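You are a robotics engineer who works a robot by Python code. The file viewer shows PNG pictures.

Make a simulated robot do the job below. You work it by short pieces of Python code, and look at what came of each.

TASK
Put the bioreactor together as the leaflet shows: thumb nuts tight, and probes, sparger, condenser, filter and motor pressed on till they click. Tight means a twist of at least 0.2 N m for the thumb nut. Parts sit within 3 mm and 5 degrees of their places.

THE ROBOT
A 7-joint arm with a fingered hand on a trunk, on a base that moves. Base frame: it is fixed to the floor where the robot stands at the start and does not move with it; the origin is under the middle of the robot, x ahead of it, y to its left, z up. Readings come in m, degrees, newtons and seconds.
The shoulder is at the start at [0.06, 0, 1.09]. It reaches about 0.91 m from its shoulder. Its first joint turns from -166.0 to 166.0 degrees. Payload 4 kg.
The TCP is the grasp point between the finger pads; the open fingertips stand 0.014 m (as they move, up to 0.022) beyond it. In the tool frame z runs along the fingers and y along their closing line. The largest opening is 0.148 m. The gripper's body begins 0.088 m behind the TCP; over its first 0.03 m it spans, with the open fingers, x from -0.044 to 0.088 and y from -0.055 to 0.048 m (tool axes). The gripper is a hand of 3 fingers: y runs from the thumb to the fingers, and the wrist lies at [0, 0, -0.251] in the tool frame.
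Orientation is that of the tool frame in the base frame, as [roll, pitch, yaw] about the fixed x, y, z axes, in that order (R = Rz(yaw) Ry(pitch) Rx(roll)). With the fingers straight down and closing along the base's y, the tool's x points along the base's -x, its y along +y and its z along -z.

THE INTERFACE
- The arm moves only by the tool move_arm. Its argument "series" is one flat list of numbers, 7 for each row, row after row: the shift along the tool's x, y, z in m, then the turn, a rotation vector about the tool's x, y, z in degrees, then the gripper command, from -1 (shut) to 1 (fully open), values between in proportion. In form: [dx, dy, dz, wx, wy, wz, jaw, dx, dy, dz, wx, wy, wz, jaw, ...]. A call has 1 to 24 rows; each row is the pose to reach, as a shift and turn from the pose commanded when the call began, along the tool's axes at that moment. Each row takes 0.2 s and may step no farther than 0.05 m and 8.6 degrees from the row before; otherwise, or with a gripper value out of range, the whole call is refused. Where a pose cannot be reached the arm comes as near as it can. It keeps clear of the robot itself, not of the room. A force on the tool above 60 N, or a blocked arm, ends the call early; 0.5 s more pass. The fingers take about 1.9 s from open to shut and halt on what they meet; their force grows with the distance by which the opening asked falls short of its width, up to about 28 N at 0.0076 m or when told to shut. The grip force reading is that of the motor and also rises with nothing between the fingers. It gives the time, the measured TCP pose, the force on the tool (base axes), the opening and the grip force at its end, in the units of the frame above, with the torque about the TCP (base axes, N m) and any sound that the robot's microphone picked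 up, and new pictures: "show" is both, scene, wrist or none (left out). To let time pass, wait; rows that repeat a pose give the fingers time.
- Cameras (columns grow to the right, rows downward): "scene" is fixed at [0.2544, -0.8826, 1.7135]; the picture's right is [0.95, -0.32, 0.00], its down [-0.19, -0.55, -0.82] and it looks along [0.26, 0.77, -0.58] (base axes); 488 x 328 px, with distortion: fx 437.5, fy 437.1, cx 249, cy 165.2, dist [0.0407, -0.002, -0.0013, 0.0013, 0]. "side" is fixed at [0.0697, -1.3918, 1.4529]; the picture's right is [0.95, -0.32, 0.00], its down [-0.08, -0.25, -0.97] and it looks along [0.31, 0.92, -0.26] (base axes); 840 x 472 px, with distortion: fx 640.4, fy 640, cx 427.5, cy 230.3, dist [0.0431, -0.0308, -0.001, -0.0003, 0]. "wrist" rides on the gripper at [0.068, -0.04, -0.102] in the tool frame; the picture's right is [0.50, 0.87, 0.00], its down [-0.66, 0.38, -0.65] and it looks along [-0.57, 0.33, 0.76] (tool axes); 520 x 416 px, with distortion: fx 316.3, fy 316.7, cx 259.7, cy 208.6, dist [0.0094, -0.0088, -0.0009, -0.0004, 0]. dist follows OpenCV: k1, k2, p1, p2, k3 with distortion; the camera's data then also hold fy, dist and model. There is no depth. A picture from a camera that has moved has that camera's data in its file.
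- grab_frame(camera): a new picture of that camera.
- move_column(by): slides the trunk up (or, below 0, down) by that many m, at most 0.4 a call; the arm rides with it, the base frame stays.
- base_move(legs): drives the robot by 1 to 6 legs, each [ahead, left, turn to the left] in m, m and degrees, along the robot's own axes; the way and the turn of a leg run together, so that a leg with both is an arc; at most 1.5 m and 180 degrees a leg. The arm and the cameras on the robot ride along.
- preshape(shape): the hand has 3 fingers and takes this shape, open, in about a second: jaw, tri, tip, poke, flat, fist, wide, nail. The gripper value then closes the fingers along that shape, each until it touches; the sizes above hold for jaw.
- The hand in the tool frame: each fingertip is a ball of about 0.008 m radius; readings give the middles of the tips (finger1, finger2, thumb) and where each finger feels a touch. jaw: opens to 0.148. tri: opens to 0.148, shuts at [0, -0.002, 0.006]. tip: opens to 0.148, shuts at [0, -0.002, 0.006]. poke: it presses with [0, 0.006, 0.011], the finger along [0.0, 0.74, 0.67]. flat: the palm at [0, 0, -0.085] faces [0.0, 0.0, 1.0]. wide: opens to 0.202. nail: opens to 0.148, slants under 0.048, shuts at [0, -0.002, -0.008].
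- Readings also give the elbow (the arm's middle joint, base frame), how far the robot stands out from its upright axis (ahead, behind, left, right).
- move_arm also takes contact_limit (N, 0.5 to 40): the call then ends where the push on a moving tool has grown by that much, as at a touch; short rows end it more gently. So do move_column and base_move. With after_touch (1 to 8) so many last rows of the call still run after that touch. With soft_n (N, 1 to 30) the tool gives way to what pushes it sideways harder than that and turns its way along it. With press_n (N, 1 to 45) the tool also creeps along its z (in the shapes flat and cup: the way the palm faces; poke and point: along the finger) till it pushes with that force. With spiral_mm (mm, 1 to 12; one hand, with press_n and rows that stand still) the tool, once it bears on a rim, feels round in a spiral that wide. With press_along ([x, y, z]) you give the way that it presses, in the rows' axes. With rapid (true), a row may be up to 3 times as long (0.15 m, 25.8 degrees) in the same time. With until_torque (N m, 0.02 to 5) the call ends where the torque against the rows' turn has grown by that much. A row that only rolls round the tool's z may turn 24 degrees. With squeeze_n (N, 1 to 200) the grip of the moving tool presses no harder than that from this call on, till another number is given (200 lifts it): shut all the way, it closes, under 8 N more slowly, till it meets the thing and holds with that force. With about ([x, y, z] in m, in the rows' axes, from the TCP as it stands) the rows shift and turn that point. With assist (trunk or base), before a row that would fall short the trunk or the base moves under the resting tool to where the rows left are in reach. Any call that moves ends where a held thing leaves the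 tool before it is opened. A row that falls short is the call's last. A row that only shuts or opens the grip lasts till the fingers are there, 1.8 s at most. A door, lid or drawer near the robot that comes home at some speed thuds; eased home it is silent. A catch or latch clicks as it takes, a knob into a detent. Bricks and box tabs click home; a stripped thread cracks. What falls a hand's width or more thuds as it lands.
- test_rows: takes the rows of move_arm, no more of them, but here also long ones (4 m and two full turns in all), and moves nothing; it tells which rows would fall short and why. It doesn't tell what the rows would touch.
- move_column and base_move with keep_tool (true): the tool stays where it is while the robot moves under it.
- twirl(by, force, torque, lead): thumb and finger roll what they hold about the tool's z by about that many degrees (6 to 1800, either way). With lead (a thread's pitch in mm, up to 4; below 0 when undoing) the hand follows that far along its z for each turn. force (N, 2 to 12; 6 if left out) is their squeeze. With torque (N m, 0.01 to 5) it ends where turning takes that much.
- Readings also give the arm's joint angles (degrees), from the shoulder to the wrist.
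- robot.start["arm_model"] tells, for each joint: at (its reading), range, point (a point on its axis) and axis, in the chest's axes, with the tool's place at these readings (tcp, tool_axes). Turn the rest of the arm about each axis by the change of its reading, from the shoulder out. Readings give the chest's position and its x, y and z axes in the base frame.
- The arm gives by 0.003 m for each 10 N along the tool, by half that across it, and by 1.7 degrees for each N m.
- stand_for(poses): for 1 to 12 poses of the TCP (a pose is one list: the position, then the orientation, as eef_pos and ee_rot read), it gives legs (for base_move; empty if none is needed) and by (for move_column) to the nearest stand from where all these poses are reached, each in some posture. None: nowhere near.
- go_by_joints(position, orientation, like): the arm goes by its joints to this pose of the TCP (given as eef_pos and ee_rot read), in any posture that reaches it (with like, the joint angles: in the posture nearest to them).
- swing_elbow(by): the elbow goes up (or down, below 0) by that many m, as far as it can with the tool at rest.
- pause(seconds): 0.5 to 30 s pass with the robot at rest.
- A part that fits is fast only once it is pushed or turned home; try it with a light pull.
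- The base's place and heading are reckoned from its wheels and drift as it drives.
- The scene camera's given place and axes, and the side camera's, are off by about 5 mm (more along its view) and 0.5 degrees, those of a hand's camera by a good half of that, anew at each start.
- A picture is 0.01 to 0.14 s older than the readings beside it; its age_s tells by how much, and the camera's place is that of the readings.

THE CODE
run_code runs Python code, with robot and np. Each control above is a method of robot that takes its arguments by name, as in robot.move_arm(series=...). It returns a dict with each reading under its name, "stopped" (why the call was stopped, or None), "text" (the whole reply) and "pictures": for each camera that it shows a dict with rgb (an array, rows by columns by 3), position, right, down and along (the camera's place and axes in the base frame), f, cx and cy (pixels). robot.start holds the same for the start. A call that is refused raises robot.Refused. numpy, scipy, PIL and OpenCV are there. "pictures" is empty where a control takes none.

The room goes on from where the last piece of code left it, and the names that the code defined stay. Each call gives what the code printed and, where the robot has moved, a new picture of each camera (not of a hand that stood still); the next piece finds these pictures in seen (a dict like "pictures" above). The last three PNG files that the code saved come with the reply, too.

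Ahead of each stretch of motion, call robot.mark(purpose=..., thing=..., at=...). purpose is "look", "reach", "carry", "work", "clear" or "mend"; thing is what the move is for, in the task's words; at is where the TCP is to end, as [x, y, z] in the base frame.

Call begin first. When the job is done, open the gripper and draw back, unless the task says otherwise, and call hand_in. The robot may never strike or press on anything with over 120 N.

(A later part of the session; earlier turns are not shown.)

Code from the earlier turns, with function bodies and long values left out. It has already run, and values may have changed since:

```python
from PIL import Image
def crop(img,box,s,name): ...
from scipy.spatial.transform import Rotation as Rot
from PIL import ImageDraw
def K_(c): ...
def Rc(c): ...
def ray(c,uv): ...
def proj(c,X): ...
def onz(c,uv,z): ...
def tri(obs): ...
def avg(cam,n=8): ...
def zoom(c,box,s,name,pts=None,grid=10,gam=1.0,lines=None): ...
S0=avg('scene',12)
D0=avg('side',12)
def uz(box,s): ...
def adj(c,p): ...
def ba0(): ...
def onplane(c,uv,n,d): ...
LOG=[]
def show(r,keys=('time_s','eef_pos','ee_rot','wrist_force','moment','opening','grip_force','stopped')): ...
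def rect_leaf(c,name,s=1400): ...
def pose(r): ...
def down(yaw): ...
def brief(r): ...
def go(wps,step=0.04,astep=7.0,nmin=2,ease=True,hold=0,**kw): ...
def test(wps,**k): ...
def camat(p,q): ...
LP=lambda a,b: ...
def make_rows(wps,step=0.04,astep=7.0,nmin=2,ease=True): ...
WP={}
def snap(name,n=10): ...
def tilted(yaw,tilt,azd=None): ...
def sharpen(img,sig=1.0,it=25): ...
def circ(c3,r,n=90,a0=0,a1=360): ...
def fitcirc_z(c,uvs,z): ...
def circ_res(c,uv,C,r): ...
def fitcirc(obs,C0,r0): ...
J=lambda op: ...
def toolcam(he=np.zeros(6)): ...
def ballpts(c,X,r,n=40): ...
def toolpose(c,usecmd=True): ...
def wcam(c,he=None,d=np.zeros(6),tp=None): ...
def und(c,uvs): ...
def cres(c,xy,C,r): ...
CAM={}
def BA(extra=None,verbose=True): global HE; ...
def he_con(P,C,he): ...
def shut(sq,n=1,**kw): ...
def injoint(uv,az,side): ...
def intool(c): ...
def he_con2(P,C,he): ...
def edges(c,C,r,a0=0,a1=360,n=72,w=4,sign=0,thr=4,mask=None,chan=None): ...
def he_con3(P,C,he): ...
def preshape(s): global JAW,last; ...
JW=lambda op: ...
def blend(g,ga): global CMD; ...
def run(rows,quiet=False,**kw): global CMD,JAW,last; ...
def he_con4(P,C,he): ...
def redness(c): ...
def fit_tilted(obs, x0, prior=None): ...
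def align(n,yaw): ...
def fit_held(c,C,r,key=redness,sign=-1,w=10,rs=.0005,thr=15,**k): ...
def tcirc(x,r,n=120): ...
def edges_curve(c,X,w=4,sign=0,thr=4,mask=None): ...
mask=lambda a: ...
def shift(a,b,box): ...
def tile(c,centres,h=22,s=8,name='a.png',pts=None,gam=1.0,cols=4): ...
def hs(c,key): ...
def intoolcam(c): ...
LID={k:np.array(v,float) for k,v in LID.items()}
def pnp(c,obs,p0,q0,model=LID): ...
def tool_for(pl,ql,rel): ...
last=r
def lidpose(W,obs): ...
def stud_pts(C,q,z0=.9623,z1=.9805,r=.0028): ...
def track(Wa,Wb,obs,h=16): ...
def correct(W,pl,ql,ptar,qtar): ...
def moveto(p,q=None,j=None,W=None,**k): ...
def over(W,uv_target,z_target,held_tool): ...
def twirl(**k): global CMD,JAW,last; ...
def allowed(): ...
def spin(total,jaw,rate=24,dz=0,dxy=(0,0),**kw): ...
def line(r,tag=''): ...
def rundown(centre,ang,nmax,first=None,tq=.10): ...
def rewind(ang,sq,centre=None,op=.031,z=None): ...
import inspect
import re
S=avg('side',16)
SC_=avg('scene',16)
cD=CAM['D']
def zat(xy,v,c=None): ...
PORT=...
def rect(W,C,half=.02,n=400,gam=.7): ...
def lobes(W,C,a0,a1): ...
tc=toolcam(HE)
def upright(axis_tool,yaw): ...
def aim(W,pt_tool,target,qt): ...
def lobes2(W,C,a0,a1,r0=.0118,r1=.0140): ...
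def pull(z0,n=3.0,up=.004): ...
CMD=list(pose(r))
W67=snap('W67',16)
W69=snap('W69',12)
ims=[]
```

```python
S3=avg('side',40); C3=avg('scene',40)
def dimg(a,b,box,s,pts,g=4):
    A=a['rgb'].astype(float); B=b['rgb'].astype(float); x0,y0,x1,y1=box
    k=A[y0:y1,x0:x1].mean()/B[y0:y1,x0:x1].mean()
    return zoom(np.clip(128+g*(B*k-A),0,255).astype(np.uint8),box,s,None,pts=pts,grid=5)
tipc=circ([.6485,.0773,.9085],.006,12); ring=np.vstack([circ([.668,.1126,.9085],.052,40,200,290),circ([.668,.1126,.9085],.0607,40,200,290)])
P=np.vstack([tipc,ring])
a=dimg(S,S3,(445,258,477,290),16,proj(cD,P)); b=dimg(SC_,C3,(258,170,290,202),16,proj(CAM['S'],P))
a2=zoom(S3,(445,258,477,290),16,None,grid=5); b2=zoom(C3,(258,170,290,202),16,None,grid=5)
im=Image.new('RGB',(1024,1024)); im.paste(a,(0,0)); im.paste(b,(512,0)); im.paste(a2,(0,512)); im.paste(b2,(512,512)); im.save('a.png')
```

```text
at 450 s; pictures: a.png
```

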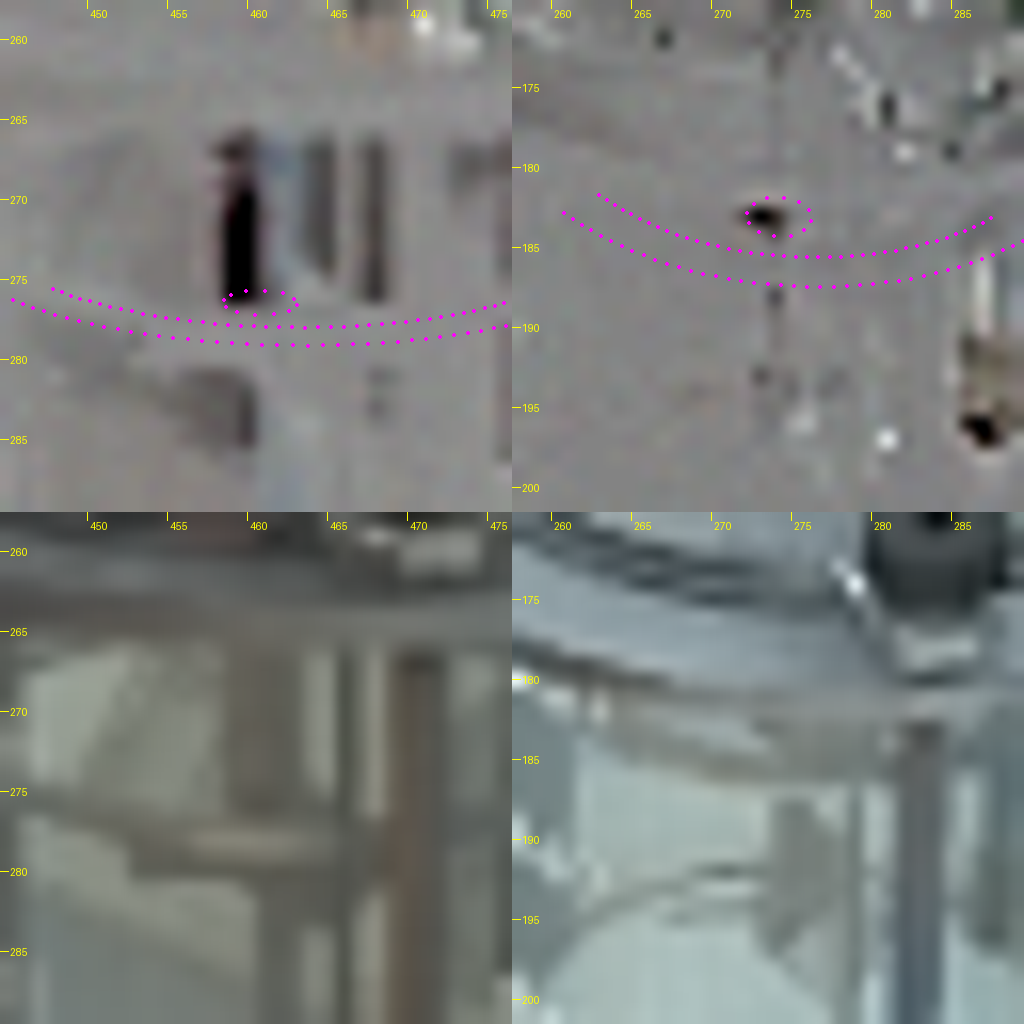

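```python
robot.mark(purpose='mend',thing='blue probe',at=[.647,.078,1.07])
rows=[]
for i in range(14):
    a=np.radians(242+i*36); rr=.002*min(1,(i+1)/2)*(1 if i<11 else (13-i)/3)
    dv=CMD[1].inv().apply([rr*np.cos(a)-.0006,rr*np.sin(a),0]); rows.append([dv[0],dv[1],0,0,0,0,-1])
r=run(rows,press_n=3)
```

```text
time_s: 453.5 | eef_pos: [0.6475, 0.0767, 1.0921] | ee_rot: [-180.0, 0.4, 144.1] | wrist_force: [0.1, -0.5, 1.3] | moment: [0.01, -0.03, -0.02] | opening: 0.0174 | grip_force: 16.3 | touch: [[0.0072, 0.0045, 0.0051], [-0.0098, 0.0059, 0.0045], [-0.0002, -0.0105, 0.0055]] | joint angles: [-52.2, -0.3, -51.3, 121.5, -0.7, 58.3, -35.9] | joints allow a turn about the tool's z of: [200.0, -130.0]
   meas-cmd mm [-0.  -0.9 -0.4] deg [0. 0. 0.]
   (CMD reset)
at 453 s; pictures: scene, wrist, side
```

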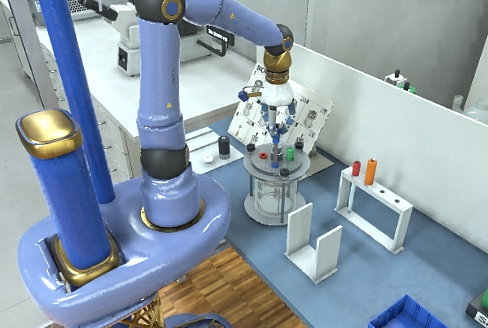

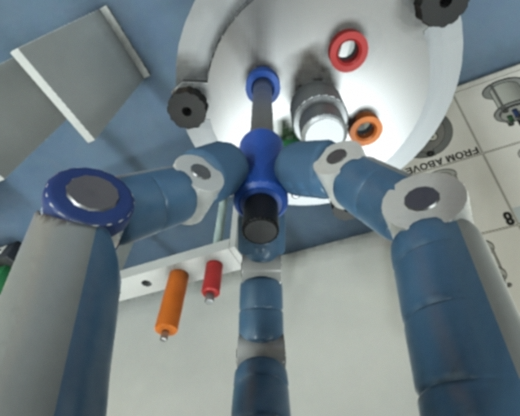

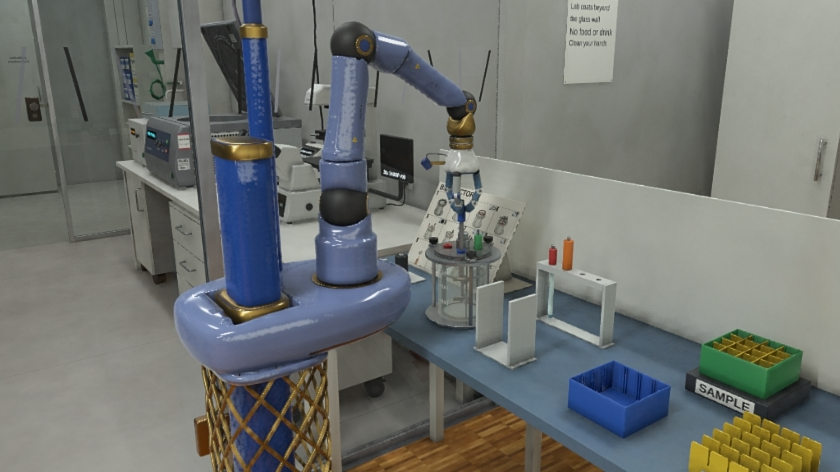

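```python
z0=pose(last)[0][2]
r=run([[0,0,-.0015,0,0,0,-1],[0,0,-.003,0,0,0,-1],[0,0,-.0045,0,0,0,-1],[0,0,-.0045,0,0,0,-1],[0,0,-.0045,0,0,0,-1],[0,0,-.0045,0,0,0,-1]])
```

```text
time_s: 455.2 | eef_pos: [0.6466, 0.0763, 1.0959] | ee_rot: [-180.0, 0.4, 144.1] | wrist_force: [1.0, -0.2, -2.6] | mean force: [0.14, 0.26, -2.89] | moment: [0.02, 0.02, -0.03] | opening: 0.0173 | grip_force: 15.9 | touch: [[0.0079, 0.0052, 0.0051], [-0.0091, 0.0053, 0.0049], [-0.0002, -0.0101, 0.0046]] | joint angles: [-52.2, -0.7, -51.2, 121.1, -1.1, 59.0, -35.5] | joints allow a turn about the tool's z of: [200.0, -130.0]
   meas-cmd mm [-0.9 -0.4 -0.7] deg [0. 0. 0.]
at 455 s; pictures: scene, wrist, side
```

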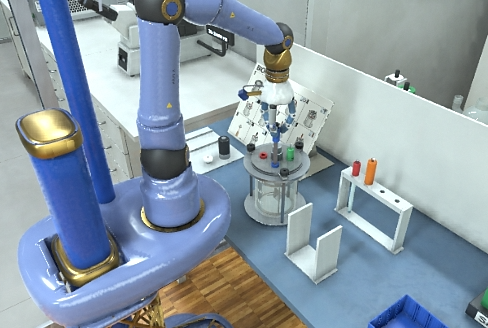

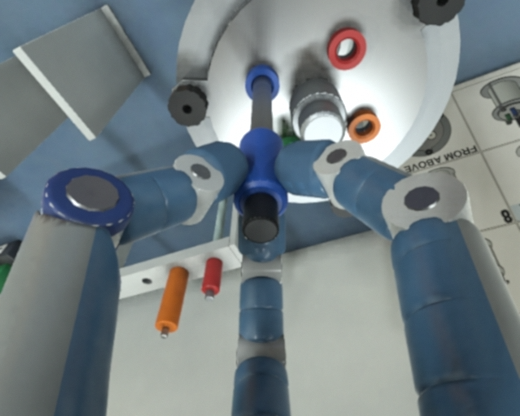

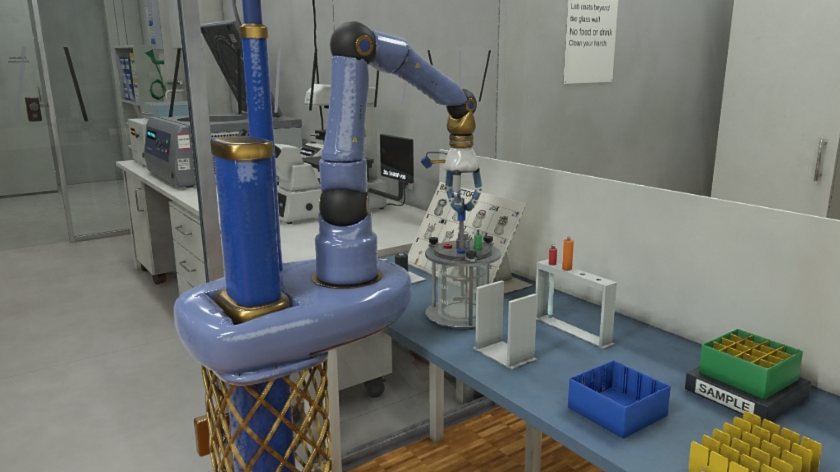

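```python
lc=np.array([.6712,-.1412]); dz=.9735-.9485
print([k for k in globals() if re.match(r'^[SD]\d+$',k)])
col=np.array([[*lc,z] for z in np.arange(.9485,.79,-.02)])
a=zoom(D0,(465,255,550,375),7,None,pts=proj(cD,col),gam=1); b=zoom(S0,(272,175,357,295),7,None,pts=proj(CAM['S'],col))
im=Image.new('RGB',(1190,840)); im.paste(a,(0,0)); im.paste(b,(595,0)); im.save('a.png')
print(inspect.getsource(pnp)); print(LID)
```

```text
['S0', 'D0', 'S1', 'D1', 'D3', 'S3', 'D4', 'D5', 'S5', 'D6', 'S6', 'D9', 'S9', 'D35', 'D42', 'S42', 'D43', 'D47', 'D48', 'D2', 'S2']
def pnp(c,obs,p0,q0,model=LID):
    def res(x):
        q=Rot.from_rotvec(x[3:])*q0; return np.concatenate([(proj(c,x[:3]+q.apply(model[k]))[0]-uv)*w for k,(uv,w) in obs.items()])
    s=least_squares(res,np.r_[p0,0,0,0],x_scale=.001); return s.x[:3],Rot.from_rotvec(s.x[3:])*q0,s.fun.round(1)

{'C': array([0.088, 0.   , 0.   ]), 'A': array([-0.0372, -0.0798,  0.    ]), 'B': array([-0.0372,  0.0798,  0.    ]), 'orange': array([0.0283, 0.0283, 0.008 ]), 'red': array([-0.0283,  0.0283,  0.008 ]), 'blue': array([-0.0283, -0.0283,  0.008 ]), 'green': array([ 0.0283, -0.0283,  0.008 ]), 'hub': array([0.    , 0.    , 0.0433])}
at 455 s; pictures: a.png
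```

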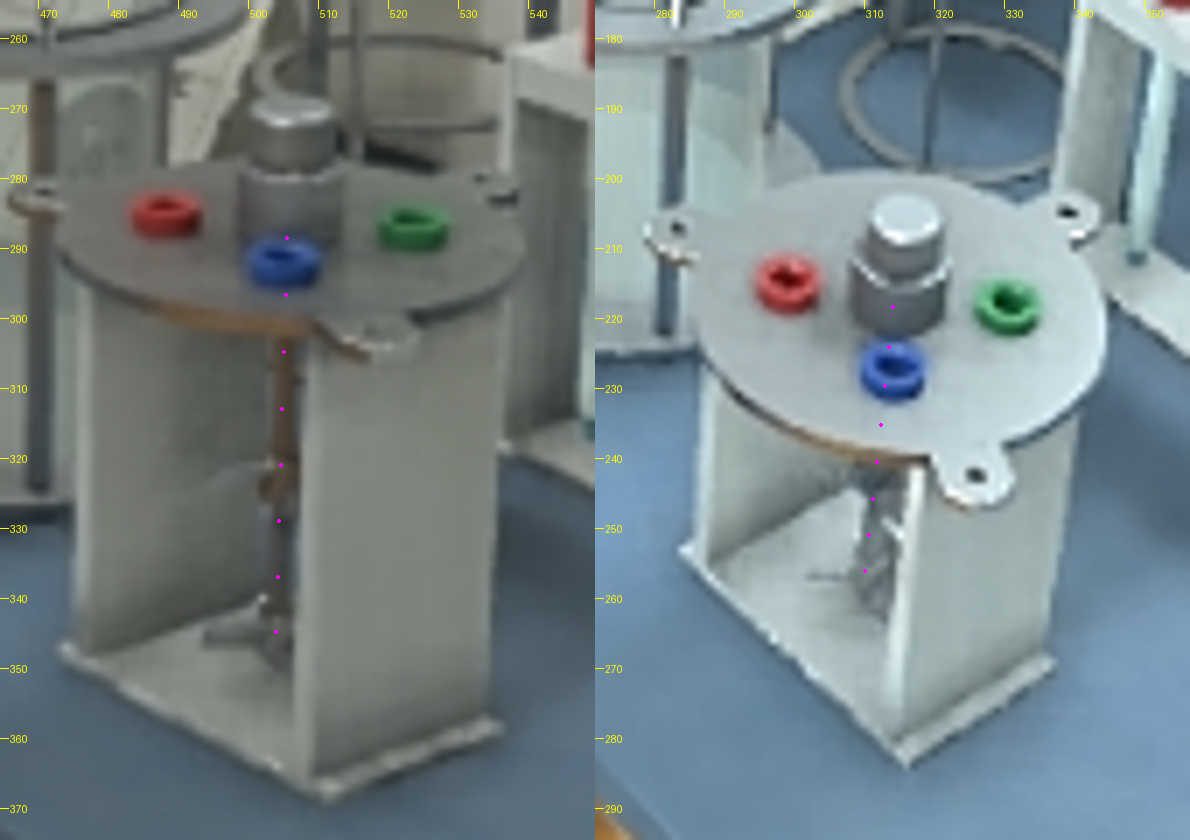

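```python
robot.mark(purpose='work',thing='blue probe',at=[.647,.078,1.017])
pm,qm=pose(last); CMD=[pm+[0,0,.0008],qm]
p2=np.array([.6472,.0775])
r=go([(np.r_[p2,1.091],None,None),(np.r_[p2,1.072],None,None)],step=.002,ease=False,contact_limit=17,squeeze_n=20)
```

```text
time_s: 458.3 | eef_pos: [0.6479, 0.0789, 1.0731] | ee_rot: [-180.0, 0.6, 144.2] | wrist_force: [-0.4, 1.5, 5.1] | moment: [0.03, 0.02, 0.03] | opening: 0.018 | grip_force: 19.5 | touch: [[0.0082, 0.0049, 0.0056], [-0.0098, 0.006, 0.0052], [-0.0002, -0.0102, 0.005]] | joint angles: [-51.2, 2.4, -51.2, 123.3, 1.8, 54.9, -38.2] | joints allow a turn about the tool's z of: [280.0, -130.0]
   meas-cmd mm [0.7 1.4 1.1] deg [-0.12 -0.16  0.1 ]
at 459 s; pictures: scene, wrist, side
```

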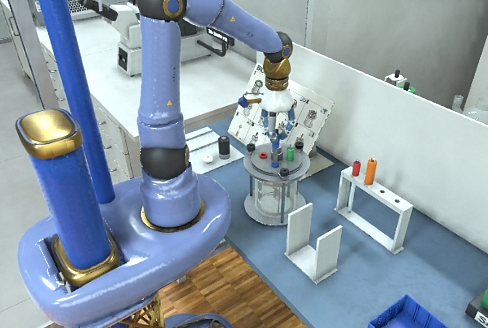

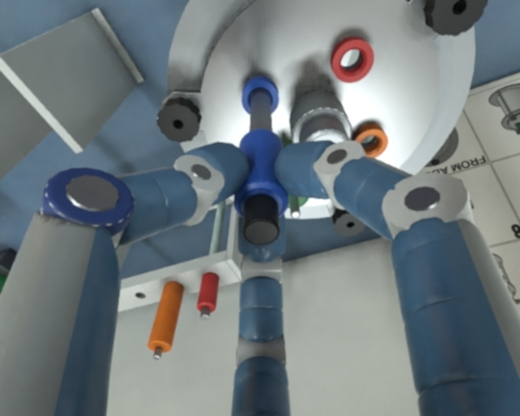

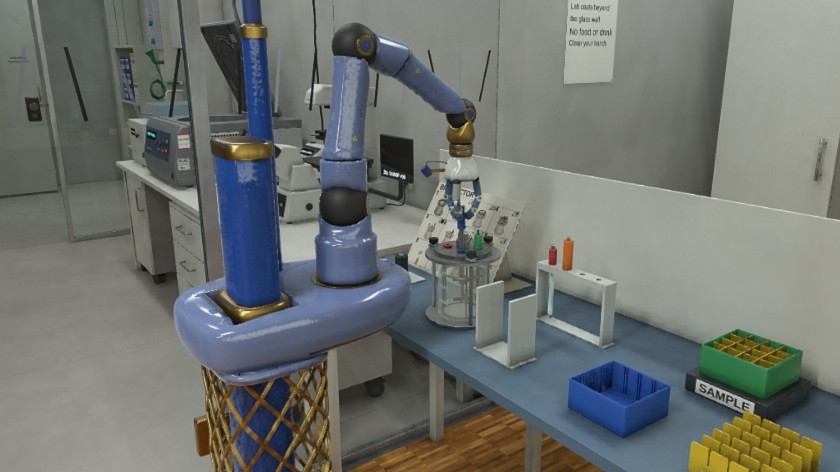

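```python
p2=p2+[-.0003,-.0005]
r=go([(np.r_[p2,1.0125],None,None)],step=.004,ease=False,contact_limit=14)
```

```text
time_s: 462.2 | eef_pos: [0.647, 0.0772, 1.0156] | ee_rot: [179.9, 0.7, 144.2] | wrist_force: [1.1, -1.1, 10.7] | moment: [0.02, 0.0, 0.0] | opening: 0.018 | grip_force: 20.2 | touch: [[0.0082, 0.0039, 0.0047], [-0.0095, 0.006, 0.0051], [0.0006, -0.0097, 0.005]] | joint angles: [-46.3, 10.8, -48.9, 128.5, 11.1, 44.5, -47.2] | joints allow a turn about the tool's z of: [270.0, -130.0] | heard: snap
   meas-cmd mm [0.1 0.2 3.1] deg [-0.09 -0.3   0.1 ]
at 462 s; pictures: scene, wrist, side
```

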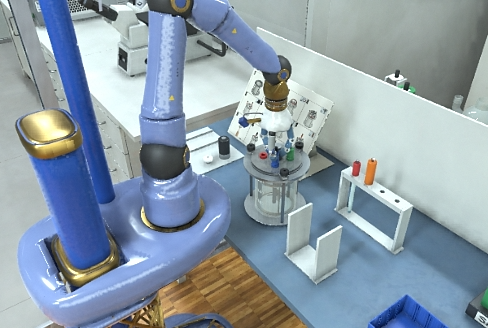

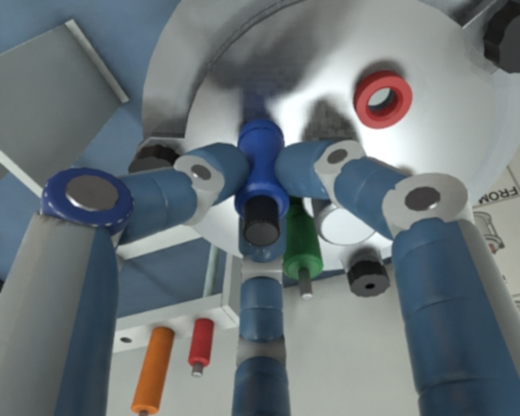

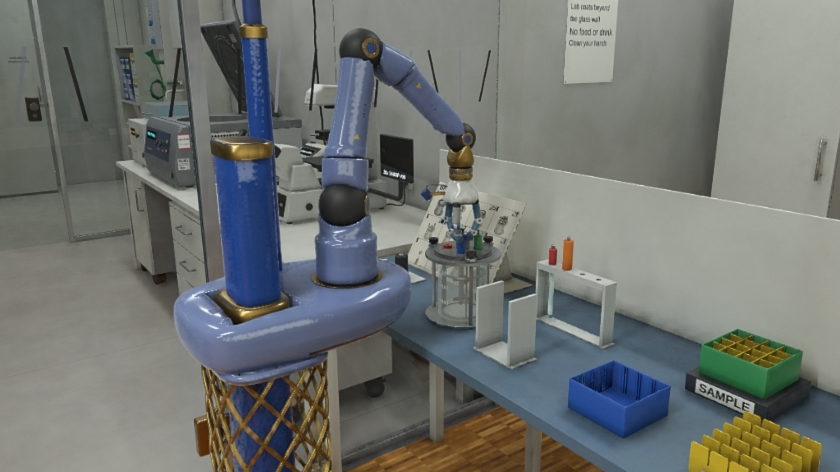

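```python
u=.0056
r=run([[0,0,-u*a,0,0,0,-1] for a in (.4,.75,1,1,1)])
```

```text
time_s: 463.8 | eef_pos: [0.647, 0.0766, 1.0166] | ee_rot: [180.0, 0.5, 144.1] | wrist_force: [0.3, -0.2, -5.3] | mean force: [0.25, 0.37, -4.81] | moment: [-0.02, 0.0, 0.0] | opening: 0.0179 | grip_force: 20.2 | touch: [[0.0079, 0.0053, 0.0044], [-0.0091, 0.005, 0.0048], [0.0, -0.0102, 0.0046]] | joint angles: [-46.4, 10.6, -48.9, 128.4, 10.8, 44.8, -46.9] | joints allow a turn about the tool's z of: [270.0, -130.0]
   meas-cmd mm [ 0.1 -0.4 -1.5] deg [-0.06 -0.08  0.  ]
at 464 s; pictures: scene, wrist, side
```

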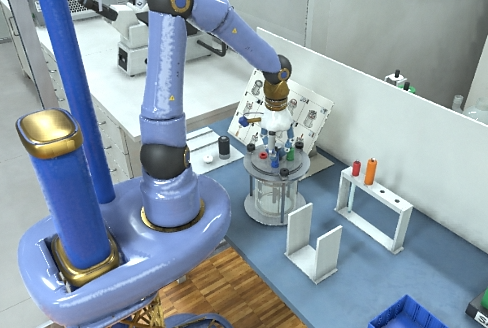

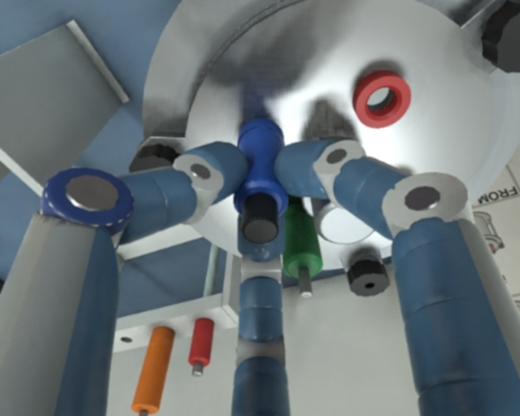

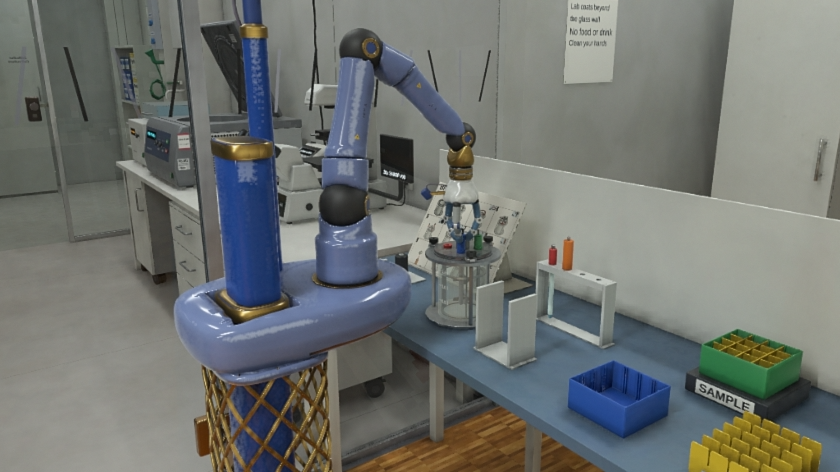

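```python
robot.mark(purpose='clear',thing='blue probe',at=[.647,.077,1.06])
r=run([[0,0,.001,0,0,0,J(.034)]],quiet=True); line(r)
Rc_=np.array([.8697,-.0022])
robot.mark(purpose='reach',thing='red probe',at=[*Rc_,.978])
wps=[([.647,.077,1.06],None,J(.036)),([.76,.04,1.078],down(142),None),([Rc_[0]-.001,Rc_[1]+.001,1.04],down(140),J(.038))]
r=go(wps,step=.035)
W70=snap('W70'); c=wcam(W70)
pts=np.vstack([proj(c,circ([*Rc_,z],rr,20)) for z,rr in ((.9935,.005),(.983,.01),(.9437,.01))])
zoom(W70,(200,40,320,200),6,'a.png',gam=.8,pts=pts)
S2=avg('side',12); zoom(S2,(420,210,510,330),8,'b.png')
```

```text
464.4 [0.6463, 0.077, 1.0169] yaw 144.1 F [-0.1, -1.3, 1.4] M [0.0, 0.01, -0.02] grip 0.0 j [-46 -49 -47] None
time_s: 467.1 | eef_pos: [0.8675, -0.0016, 1.0386] | ee_rot: [-179.8, 0.0, 140.0] | wrist_force: [0.2, -0.4, -0.4] | moment: [-0.02, 0.0, -0.03] | opening: 0.0383 | grip_force: 0.1 | joint angles: [-11.2, 43.3, -42.9, 78.3, 29.7, 69.9, -67.1] | joints allow a turn about the tool's z of: [260.0, -160.0]
   meas-cmd mm [-1.2 -0.4 -1.4] deg [-0.15  0.13  0.  ]
at 467 s; pictures: scene, wrist, side, a.png, b.png
```

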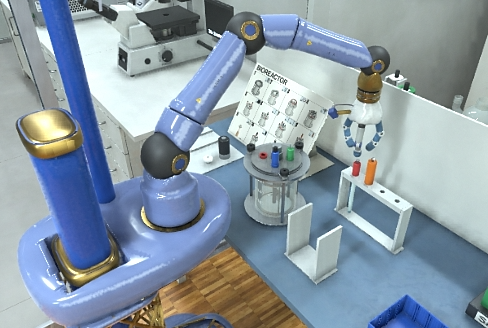

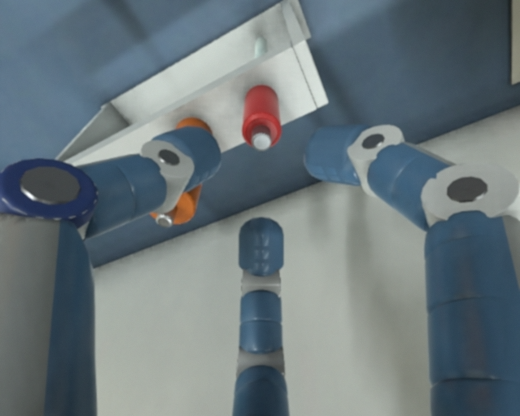

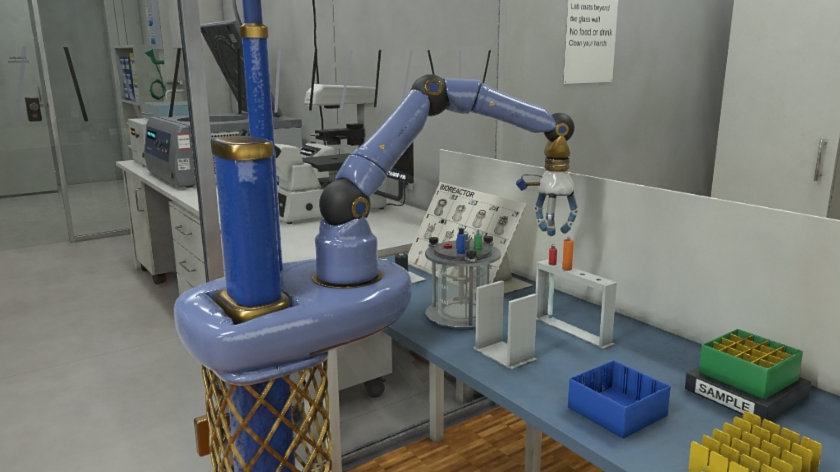

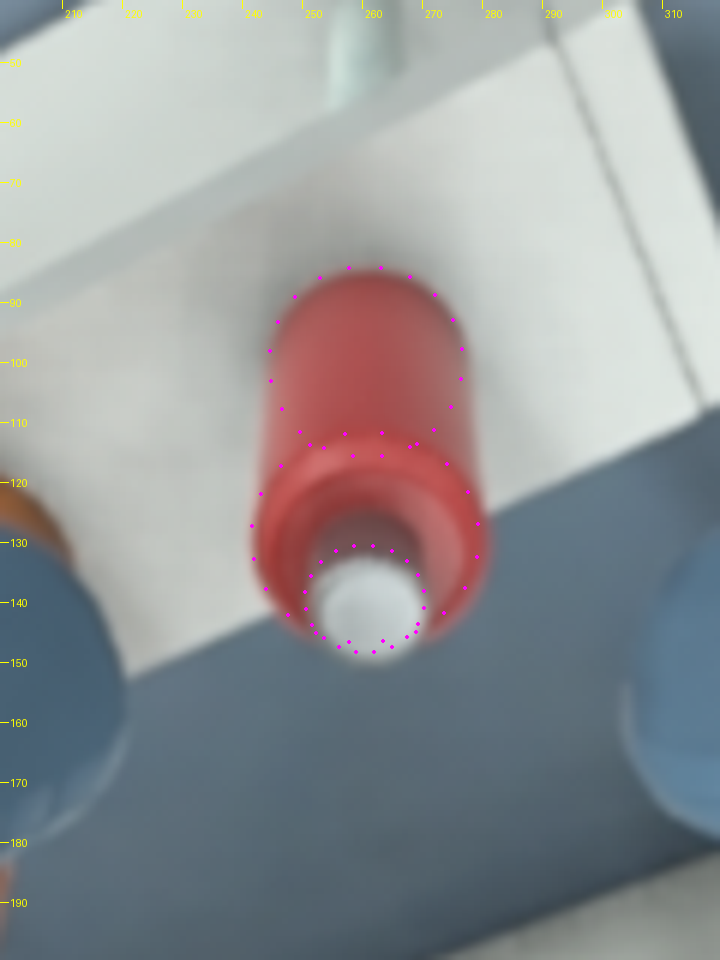

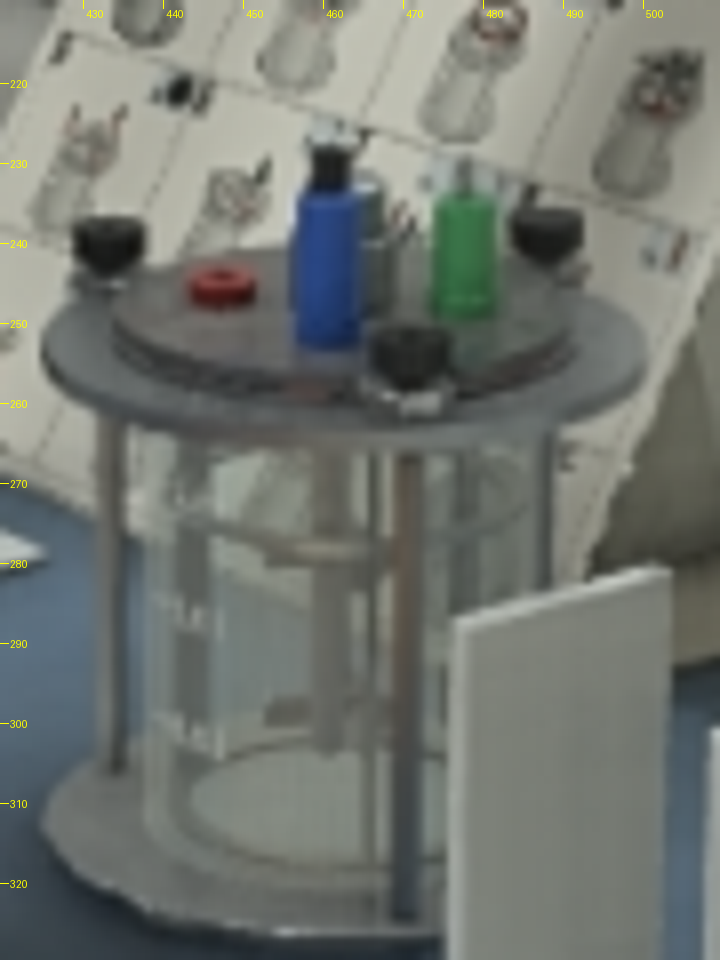

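```python
c=wcam(W70); Rc_=onz(c,(261.2,130.2),.983)[:2]; print(Rc_,onz(c,(261.0,141.2),.9935),onz(c,(260.8,100.5),.9437))
p=np.r_[Rc_,.9785]-(toolpose(W70)[0]-CMD[0])-[.0012,0,0]
r=go([(p+[0,0,.03],down(140),None),(p,down(140),None)],step=.018)
W71=snap('W71'); c=wcam(W71); print(toolpose(W71)[0])
pts=np.vstack([proj(c,circ([*Rc_,z],rr,20)) for z,rr in ((.9935,.005),(.983,.01),(.9437,.01))])
zoom(W71,(180,100,340,260),5,'a.png',gam=.8,pts=pts)
```

```text
[ 0.87   -0.0018] [ 0.8706 -0.002   0.9935] [ 0.8698 -0.0021  0.9437]
time_s: 468.2 | eef_pos: [0.8709, -0.0024, 0.9776] | ee_rot: [-179.9, 0.1, 140.0] | wrist_force: [-0.4, 0.8, 0.1] | moment: [0.04, -0.01, 0.02] | opening: 0.0383 | grip_force: 0.2 | joint angles: [-10.5, 47.8, -41.0, 81.7, 32.9, 62.7, -69.3] | joints allow a turn about the tool's z of: [260.0, -160.0]
   meas-cmd mm [ 1.9 -0.4 -1.3] deg [-0.14 -0.01 -0.  ]
[ 0.8704 -0.0023  0.9777]
at 468 s; pictures: scene, wrist, side, a.png
```

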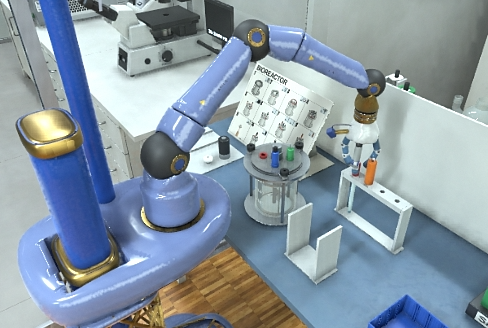

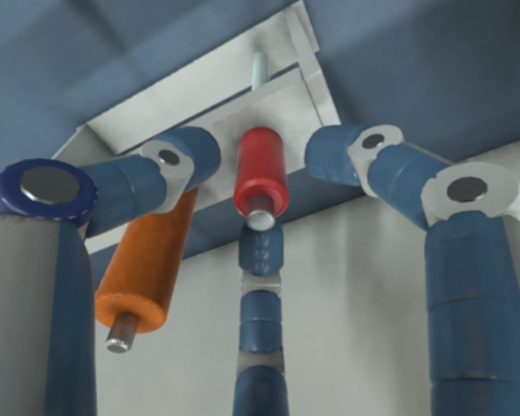

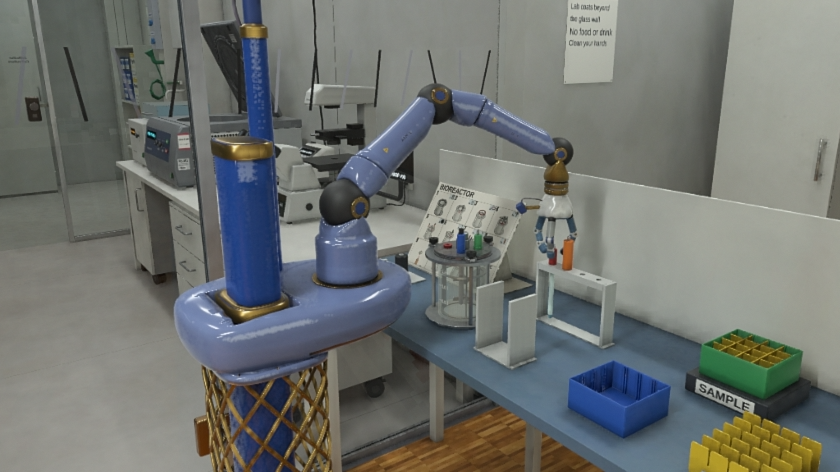

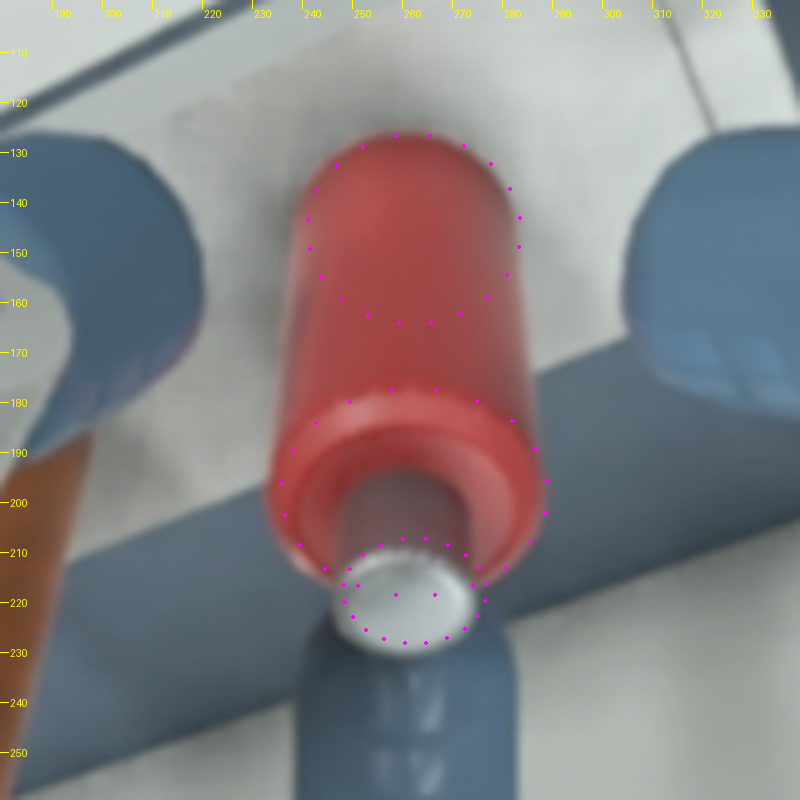

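```python
r=shut(18); print(r['fingertips']); zg=r['eef_pos'][2]
c=wcam(W67); print(onz(c,(325.5,20.5),.9815), onz(wcam(W69),(344,50),.9815))
PR=np.array([.6315,.1317,.9815])
robot.mark(purpose='carry',thing='red probe',at=[*PR[:2],1.015])
p=CMD[0].copy()
r=go([(np.r_[p[:2],1.143],None,None)],step=.012,contact_limit=4)
if not r['stopped']:
    wps=[([.845,.012,1.18],None,None),([.74,.07,1.238],down(152),None),([.648,.123,1.226],down(165),None),([*PR[:2],1.18],down(167),None)]
    r=go(wps,step=.03)
    W72=snap('W72',16); c=wcam(W72)
    zoom(W72,(235,20,285,90),10,'a.png',pts=np.vstack([proj(c,circ(PR,.0116,24))]),gam=.9)
    S2=avg('side',12)
    col=np.array([[*PR[:2],z] for z in np.arange(.9815,1.2,.02)])
    zoom(S2,(422,150,477,262),8,'b.png',pts=proj(cD,col))
```

```text
time_s: 469.7 | eef_pos: [0.8708, -0.0022, 0.9777] | ee_rot: [-179.9, 0.1, 140.0] | wrist_force: [-0.7, 0.5, 0.0] | mean force: [0.1, 0.03, 0.37] | moment: [0.02, -0.01, 0.04] | opening: 0.0174 | grip_force: 12.4 | touch: [[0.0087, 0.0053, 0.0052], [-0.0103, 0.0038, 0.0062], [0.0009, -0.0101, 0.0053]] | joint angles: [-10.5, 47.8, -41.0, 81.8, 32.9, 62.7, -69.3] | joints allow a turn about the tool's z of: [260.0, -160.0]
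   meas-cmd mm [ 1.3 -0.1 -0.8] deg [-0.1  -0.01 -0.  ]
[[0.0137, 0.0085, 0.0048], [-0.0143, 0.008, 0.0061], [-0.0007, -0.0155, 0.0047]]
[0.6312 0.131  0.9815] [0.6298 0.1305 0.9815]
time_s: 476.7 | eef_pos: [0.869, -0.0026, 1.1426] | ee_rot: [-179.9, 0.3, 140.1] | wrist_force: [0.0, 0.0, -0.6] | moment: [-0.01, -0.01, 0.04] | opening: 0.0187 | grip_force: 18.2 | touch: [[0.0085, 0.004, 0.0046], [-0.009, 0.0051, 0.0045], [0.0008, -0.0098, 0.005]] | joint angles: [-10.2, 39.4, -46.2, 65.4, 27.2, 85.4, -64.0] | joints allow a turn about the tool's z of: [250.0, -120.0]
   meas-cmd mm [-0.7 -0.5 -0.4] deg [-0.2  -0.16  0.1 ]
time_s: 479.7 | eef_pos: [0.6318, 0.132, 1.1802] | ee_rot: [-180.0, -0.3, 166.5] | wrist_force: [-0.2, 0.2, -0.3] | moment: [0.02, 0.01, 0.02] | opening: 0.0189 | grip_force: 13.0 | touch: [[0.0093, 0.0045, 0.0043], [-0.0089, 0.0045, 0.0047], [0.0001, -0.0104, 0.005]] | joint angles: [-50.2, -3.8, -38.3, 108.2, -2.2, 75.0, -47.0] | joints allow a turn about the tool's z of: [220.0, -180.0]
   meas-cmd mm [0.3 0.3 0.2] deg [ 0.07  0.29 -0.5 ]
at 480 s; pictures: scene, wrist, side, a.png, b.png
```

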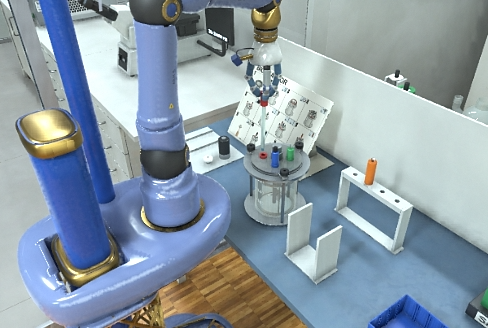

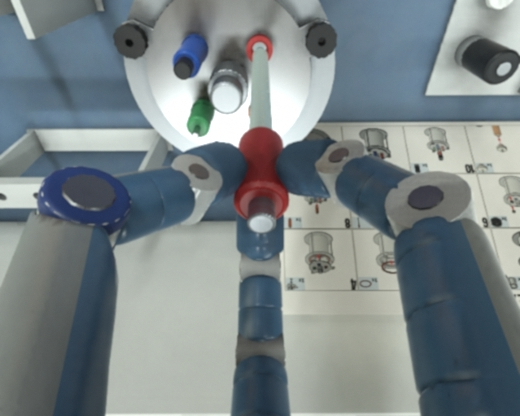

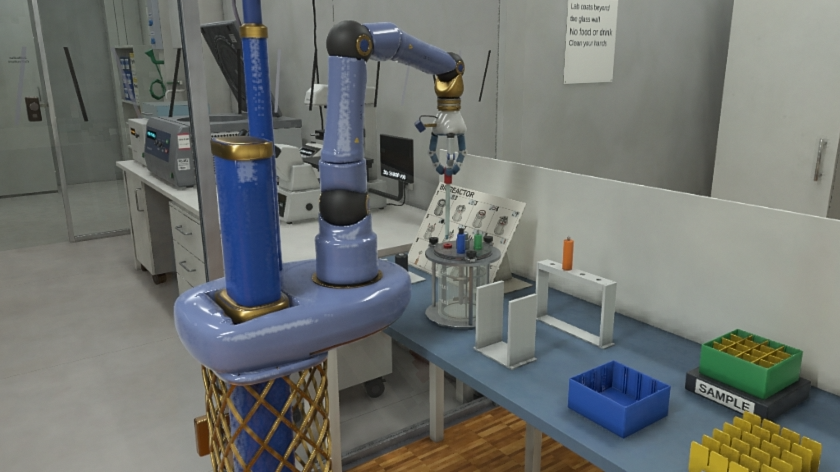

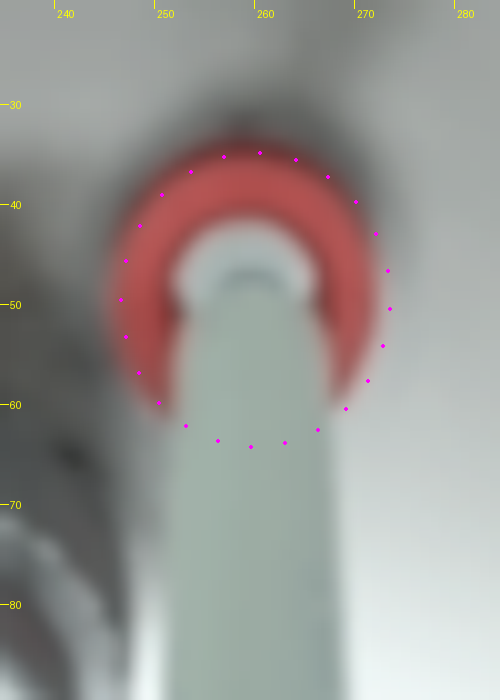

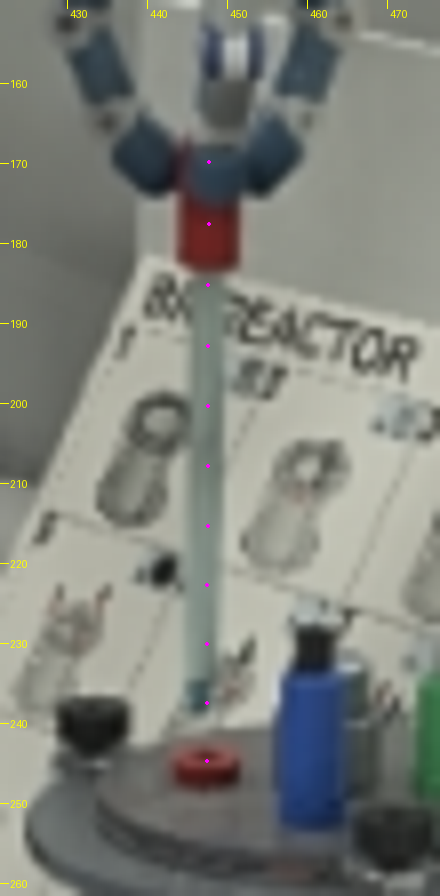

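```python
S2=avg('side',30)
zoom(S2,(436,222,460,252),24,'b.png',grid=2,pts=proj(cD,[[*PR[:2],z] for z in np.arange(.9815,1.05,.01)]))
Es=onz(tc,(259.9,55.8),.1715); Eb=onz(tc,(259.8,52.2),.1795); Ht=onz(tc,(260.8,199.8),-.0055); Ct=onz(tc,(261.0,222.2),-.017); print(Es,Eb,Ht,Ct)
c=wcam(W72); PRm=onz(c,(258.7,49.3),.9815); pp,qq=toolpose(W72); print(PRm,pp+qq.apply(Es),pp+qq.apply(Eb),pp+qq.apply(Ht))
print(proj(cD,[pp+qq.apply(Es),pp+qq.apply(Eb),PRm,pp+qq.apply(Ht)]))
pts=np.vstack([proj(tc,circ(Es,.006,16)),proj(tc,circ(Eb,.0045,16)),proj(tc,circ(Ht,.01,24)),proj(tc,circ(Ct,.005,12))])
a=zoom(W72,(240,30,280,75),14,None,pts=pts,gam=1.3); b=zoom(W72,(225,120,305,245),5,None,pts=pts,gam=.7)
im=Image.new('RGB',(960,630)); im.paste(a,(0,0)); im.paste(b,(560,0)); im.save('a.png')
```

```text
[ 0.0021 -0.0023  0.1715] [ 0.0025 -0.0027  0.1795] [ 0.0002 -0.0004 -0.0055] [-0.0004  0.     -0.017 ]
[0.6313 0.1304 0.9815] [0.6291 0.1308 1.0087] [0.6286 0.1305 1.0007] [0.6322 0.132  1.1857]
[[446.7193 234.9304]
 [446.553  237.896 ]
 [447.5333 244.7922]
 [447.8651 168.1513]]
at 480 s; pictures: b.png, a.png
```

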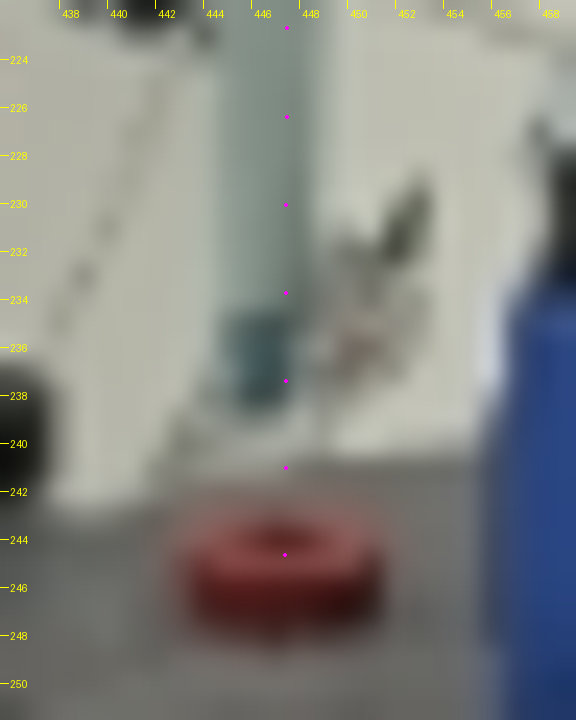

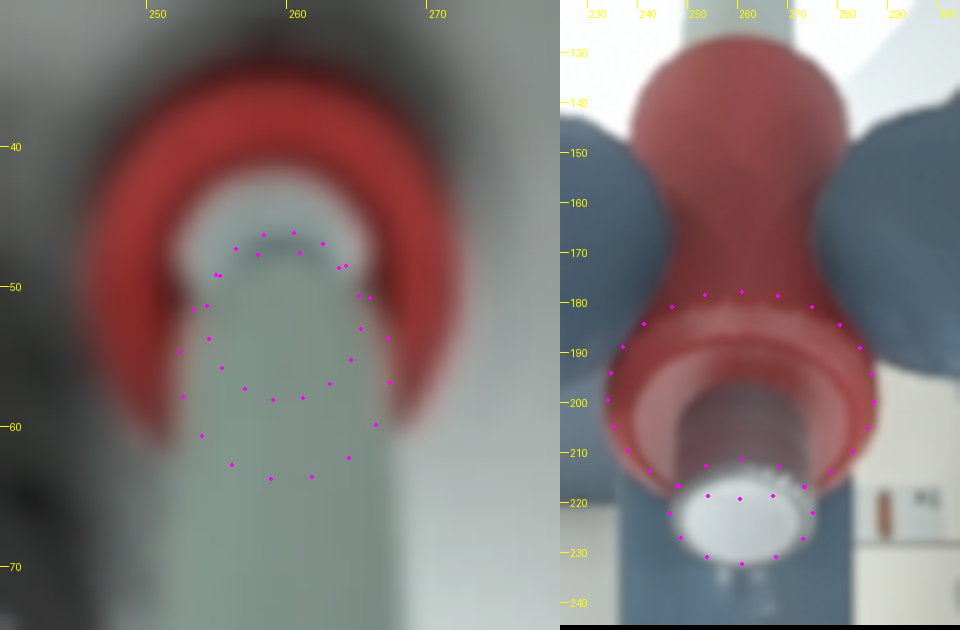

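```python
Ht=np.array([-.0001,-.0002,-.0055]); Ft=np.array([.0025,-.0027,.1825])
qt=upright(Ft-Ht,167); p1,q1=aim(W72,Ft,PRm+[0,0,.004],qt); print(p1-CMD[0],q1.as_euler('xyz',degrees=True))
r=go([(p1,q1,None)],step=.005)
W73=snap('W73',16); c=wcam(W73); pp,qq=toolpose(W73); print(pp+qq.apply(Ft))
S2=avg('side',20)
a=zoom(W73,(240,30,280,75),14,None,pts=np.vstack([proj(c,circ(PRm,.0116,24)),proj(tc,circ(Es,.006,16))]),gam=1.3)
b=zoom(S2,(436,224,460,252),22,None,grid=2,pts=proj(cD,[[*PRm[:2],z] for z in np.arange(.9815,1.05,.01)]))
im=Image.new('RGB',(1090,630)); im.paste(a,(0,0)); im.paste(b,(560,0)); im.save('a.png')
```

```text
[-0.001  -0.0017 -0.0121] [179.2446   0.9593 167.2353]
time_s: 480.7 | eef_pos: [0.6321, 0.1322, 1.168] | ee_rot: [178.9, 0.8, 167.0] | wrist_force: [-0.4, 0.1, -0.8] | moment: [0.03, 0.03, 0.02] | opening: 0.0181 | grip_force: 12.4 | touch: [[0.0092, 0.0047, 0.0054], [-0.0083, 0.0038, 0.0053], [0.0013, -0.0105, 0.0052]] | joint angles: [-50.1, -5.0, -37.8, 111.4, -3.0, 71.3, -46.8] | joints allow a turn about the tool's z of: [220.0, -180.0]
   meas-cmd mm [ 1.4  2.  -0. ] deg [ 0.37  0.08 -0.23]
[0.6315 0.1319 0.9857]
at 481 s; pictures: scene, wrist, side, a.png
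```

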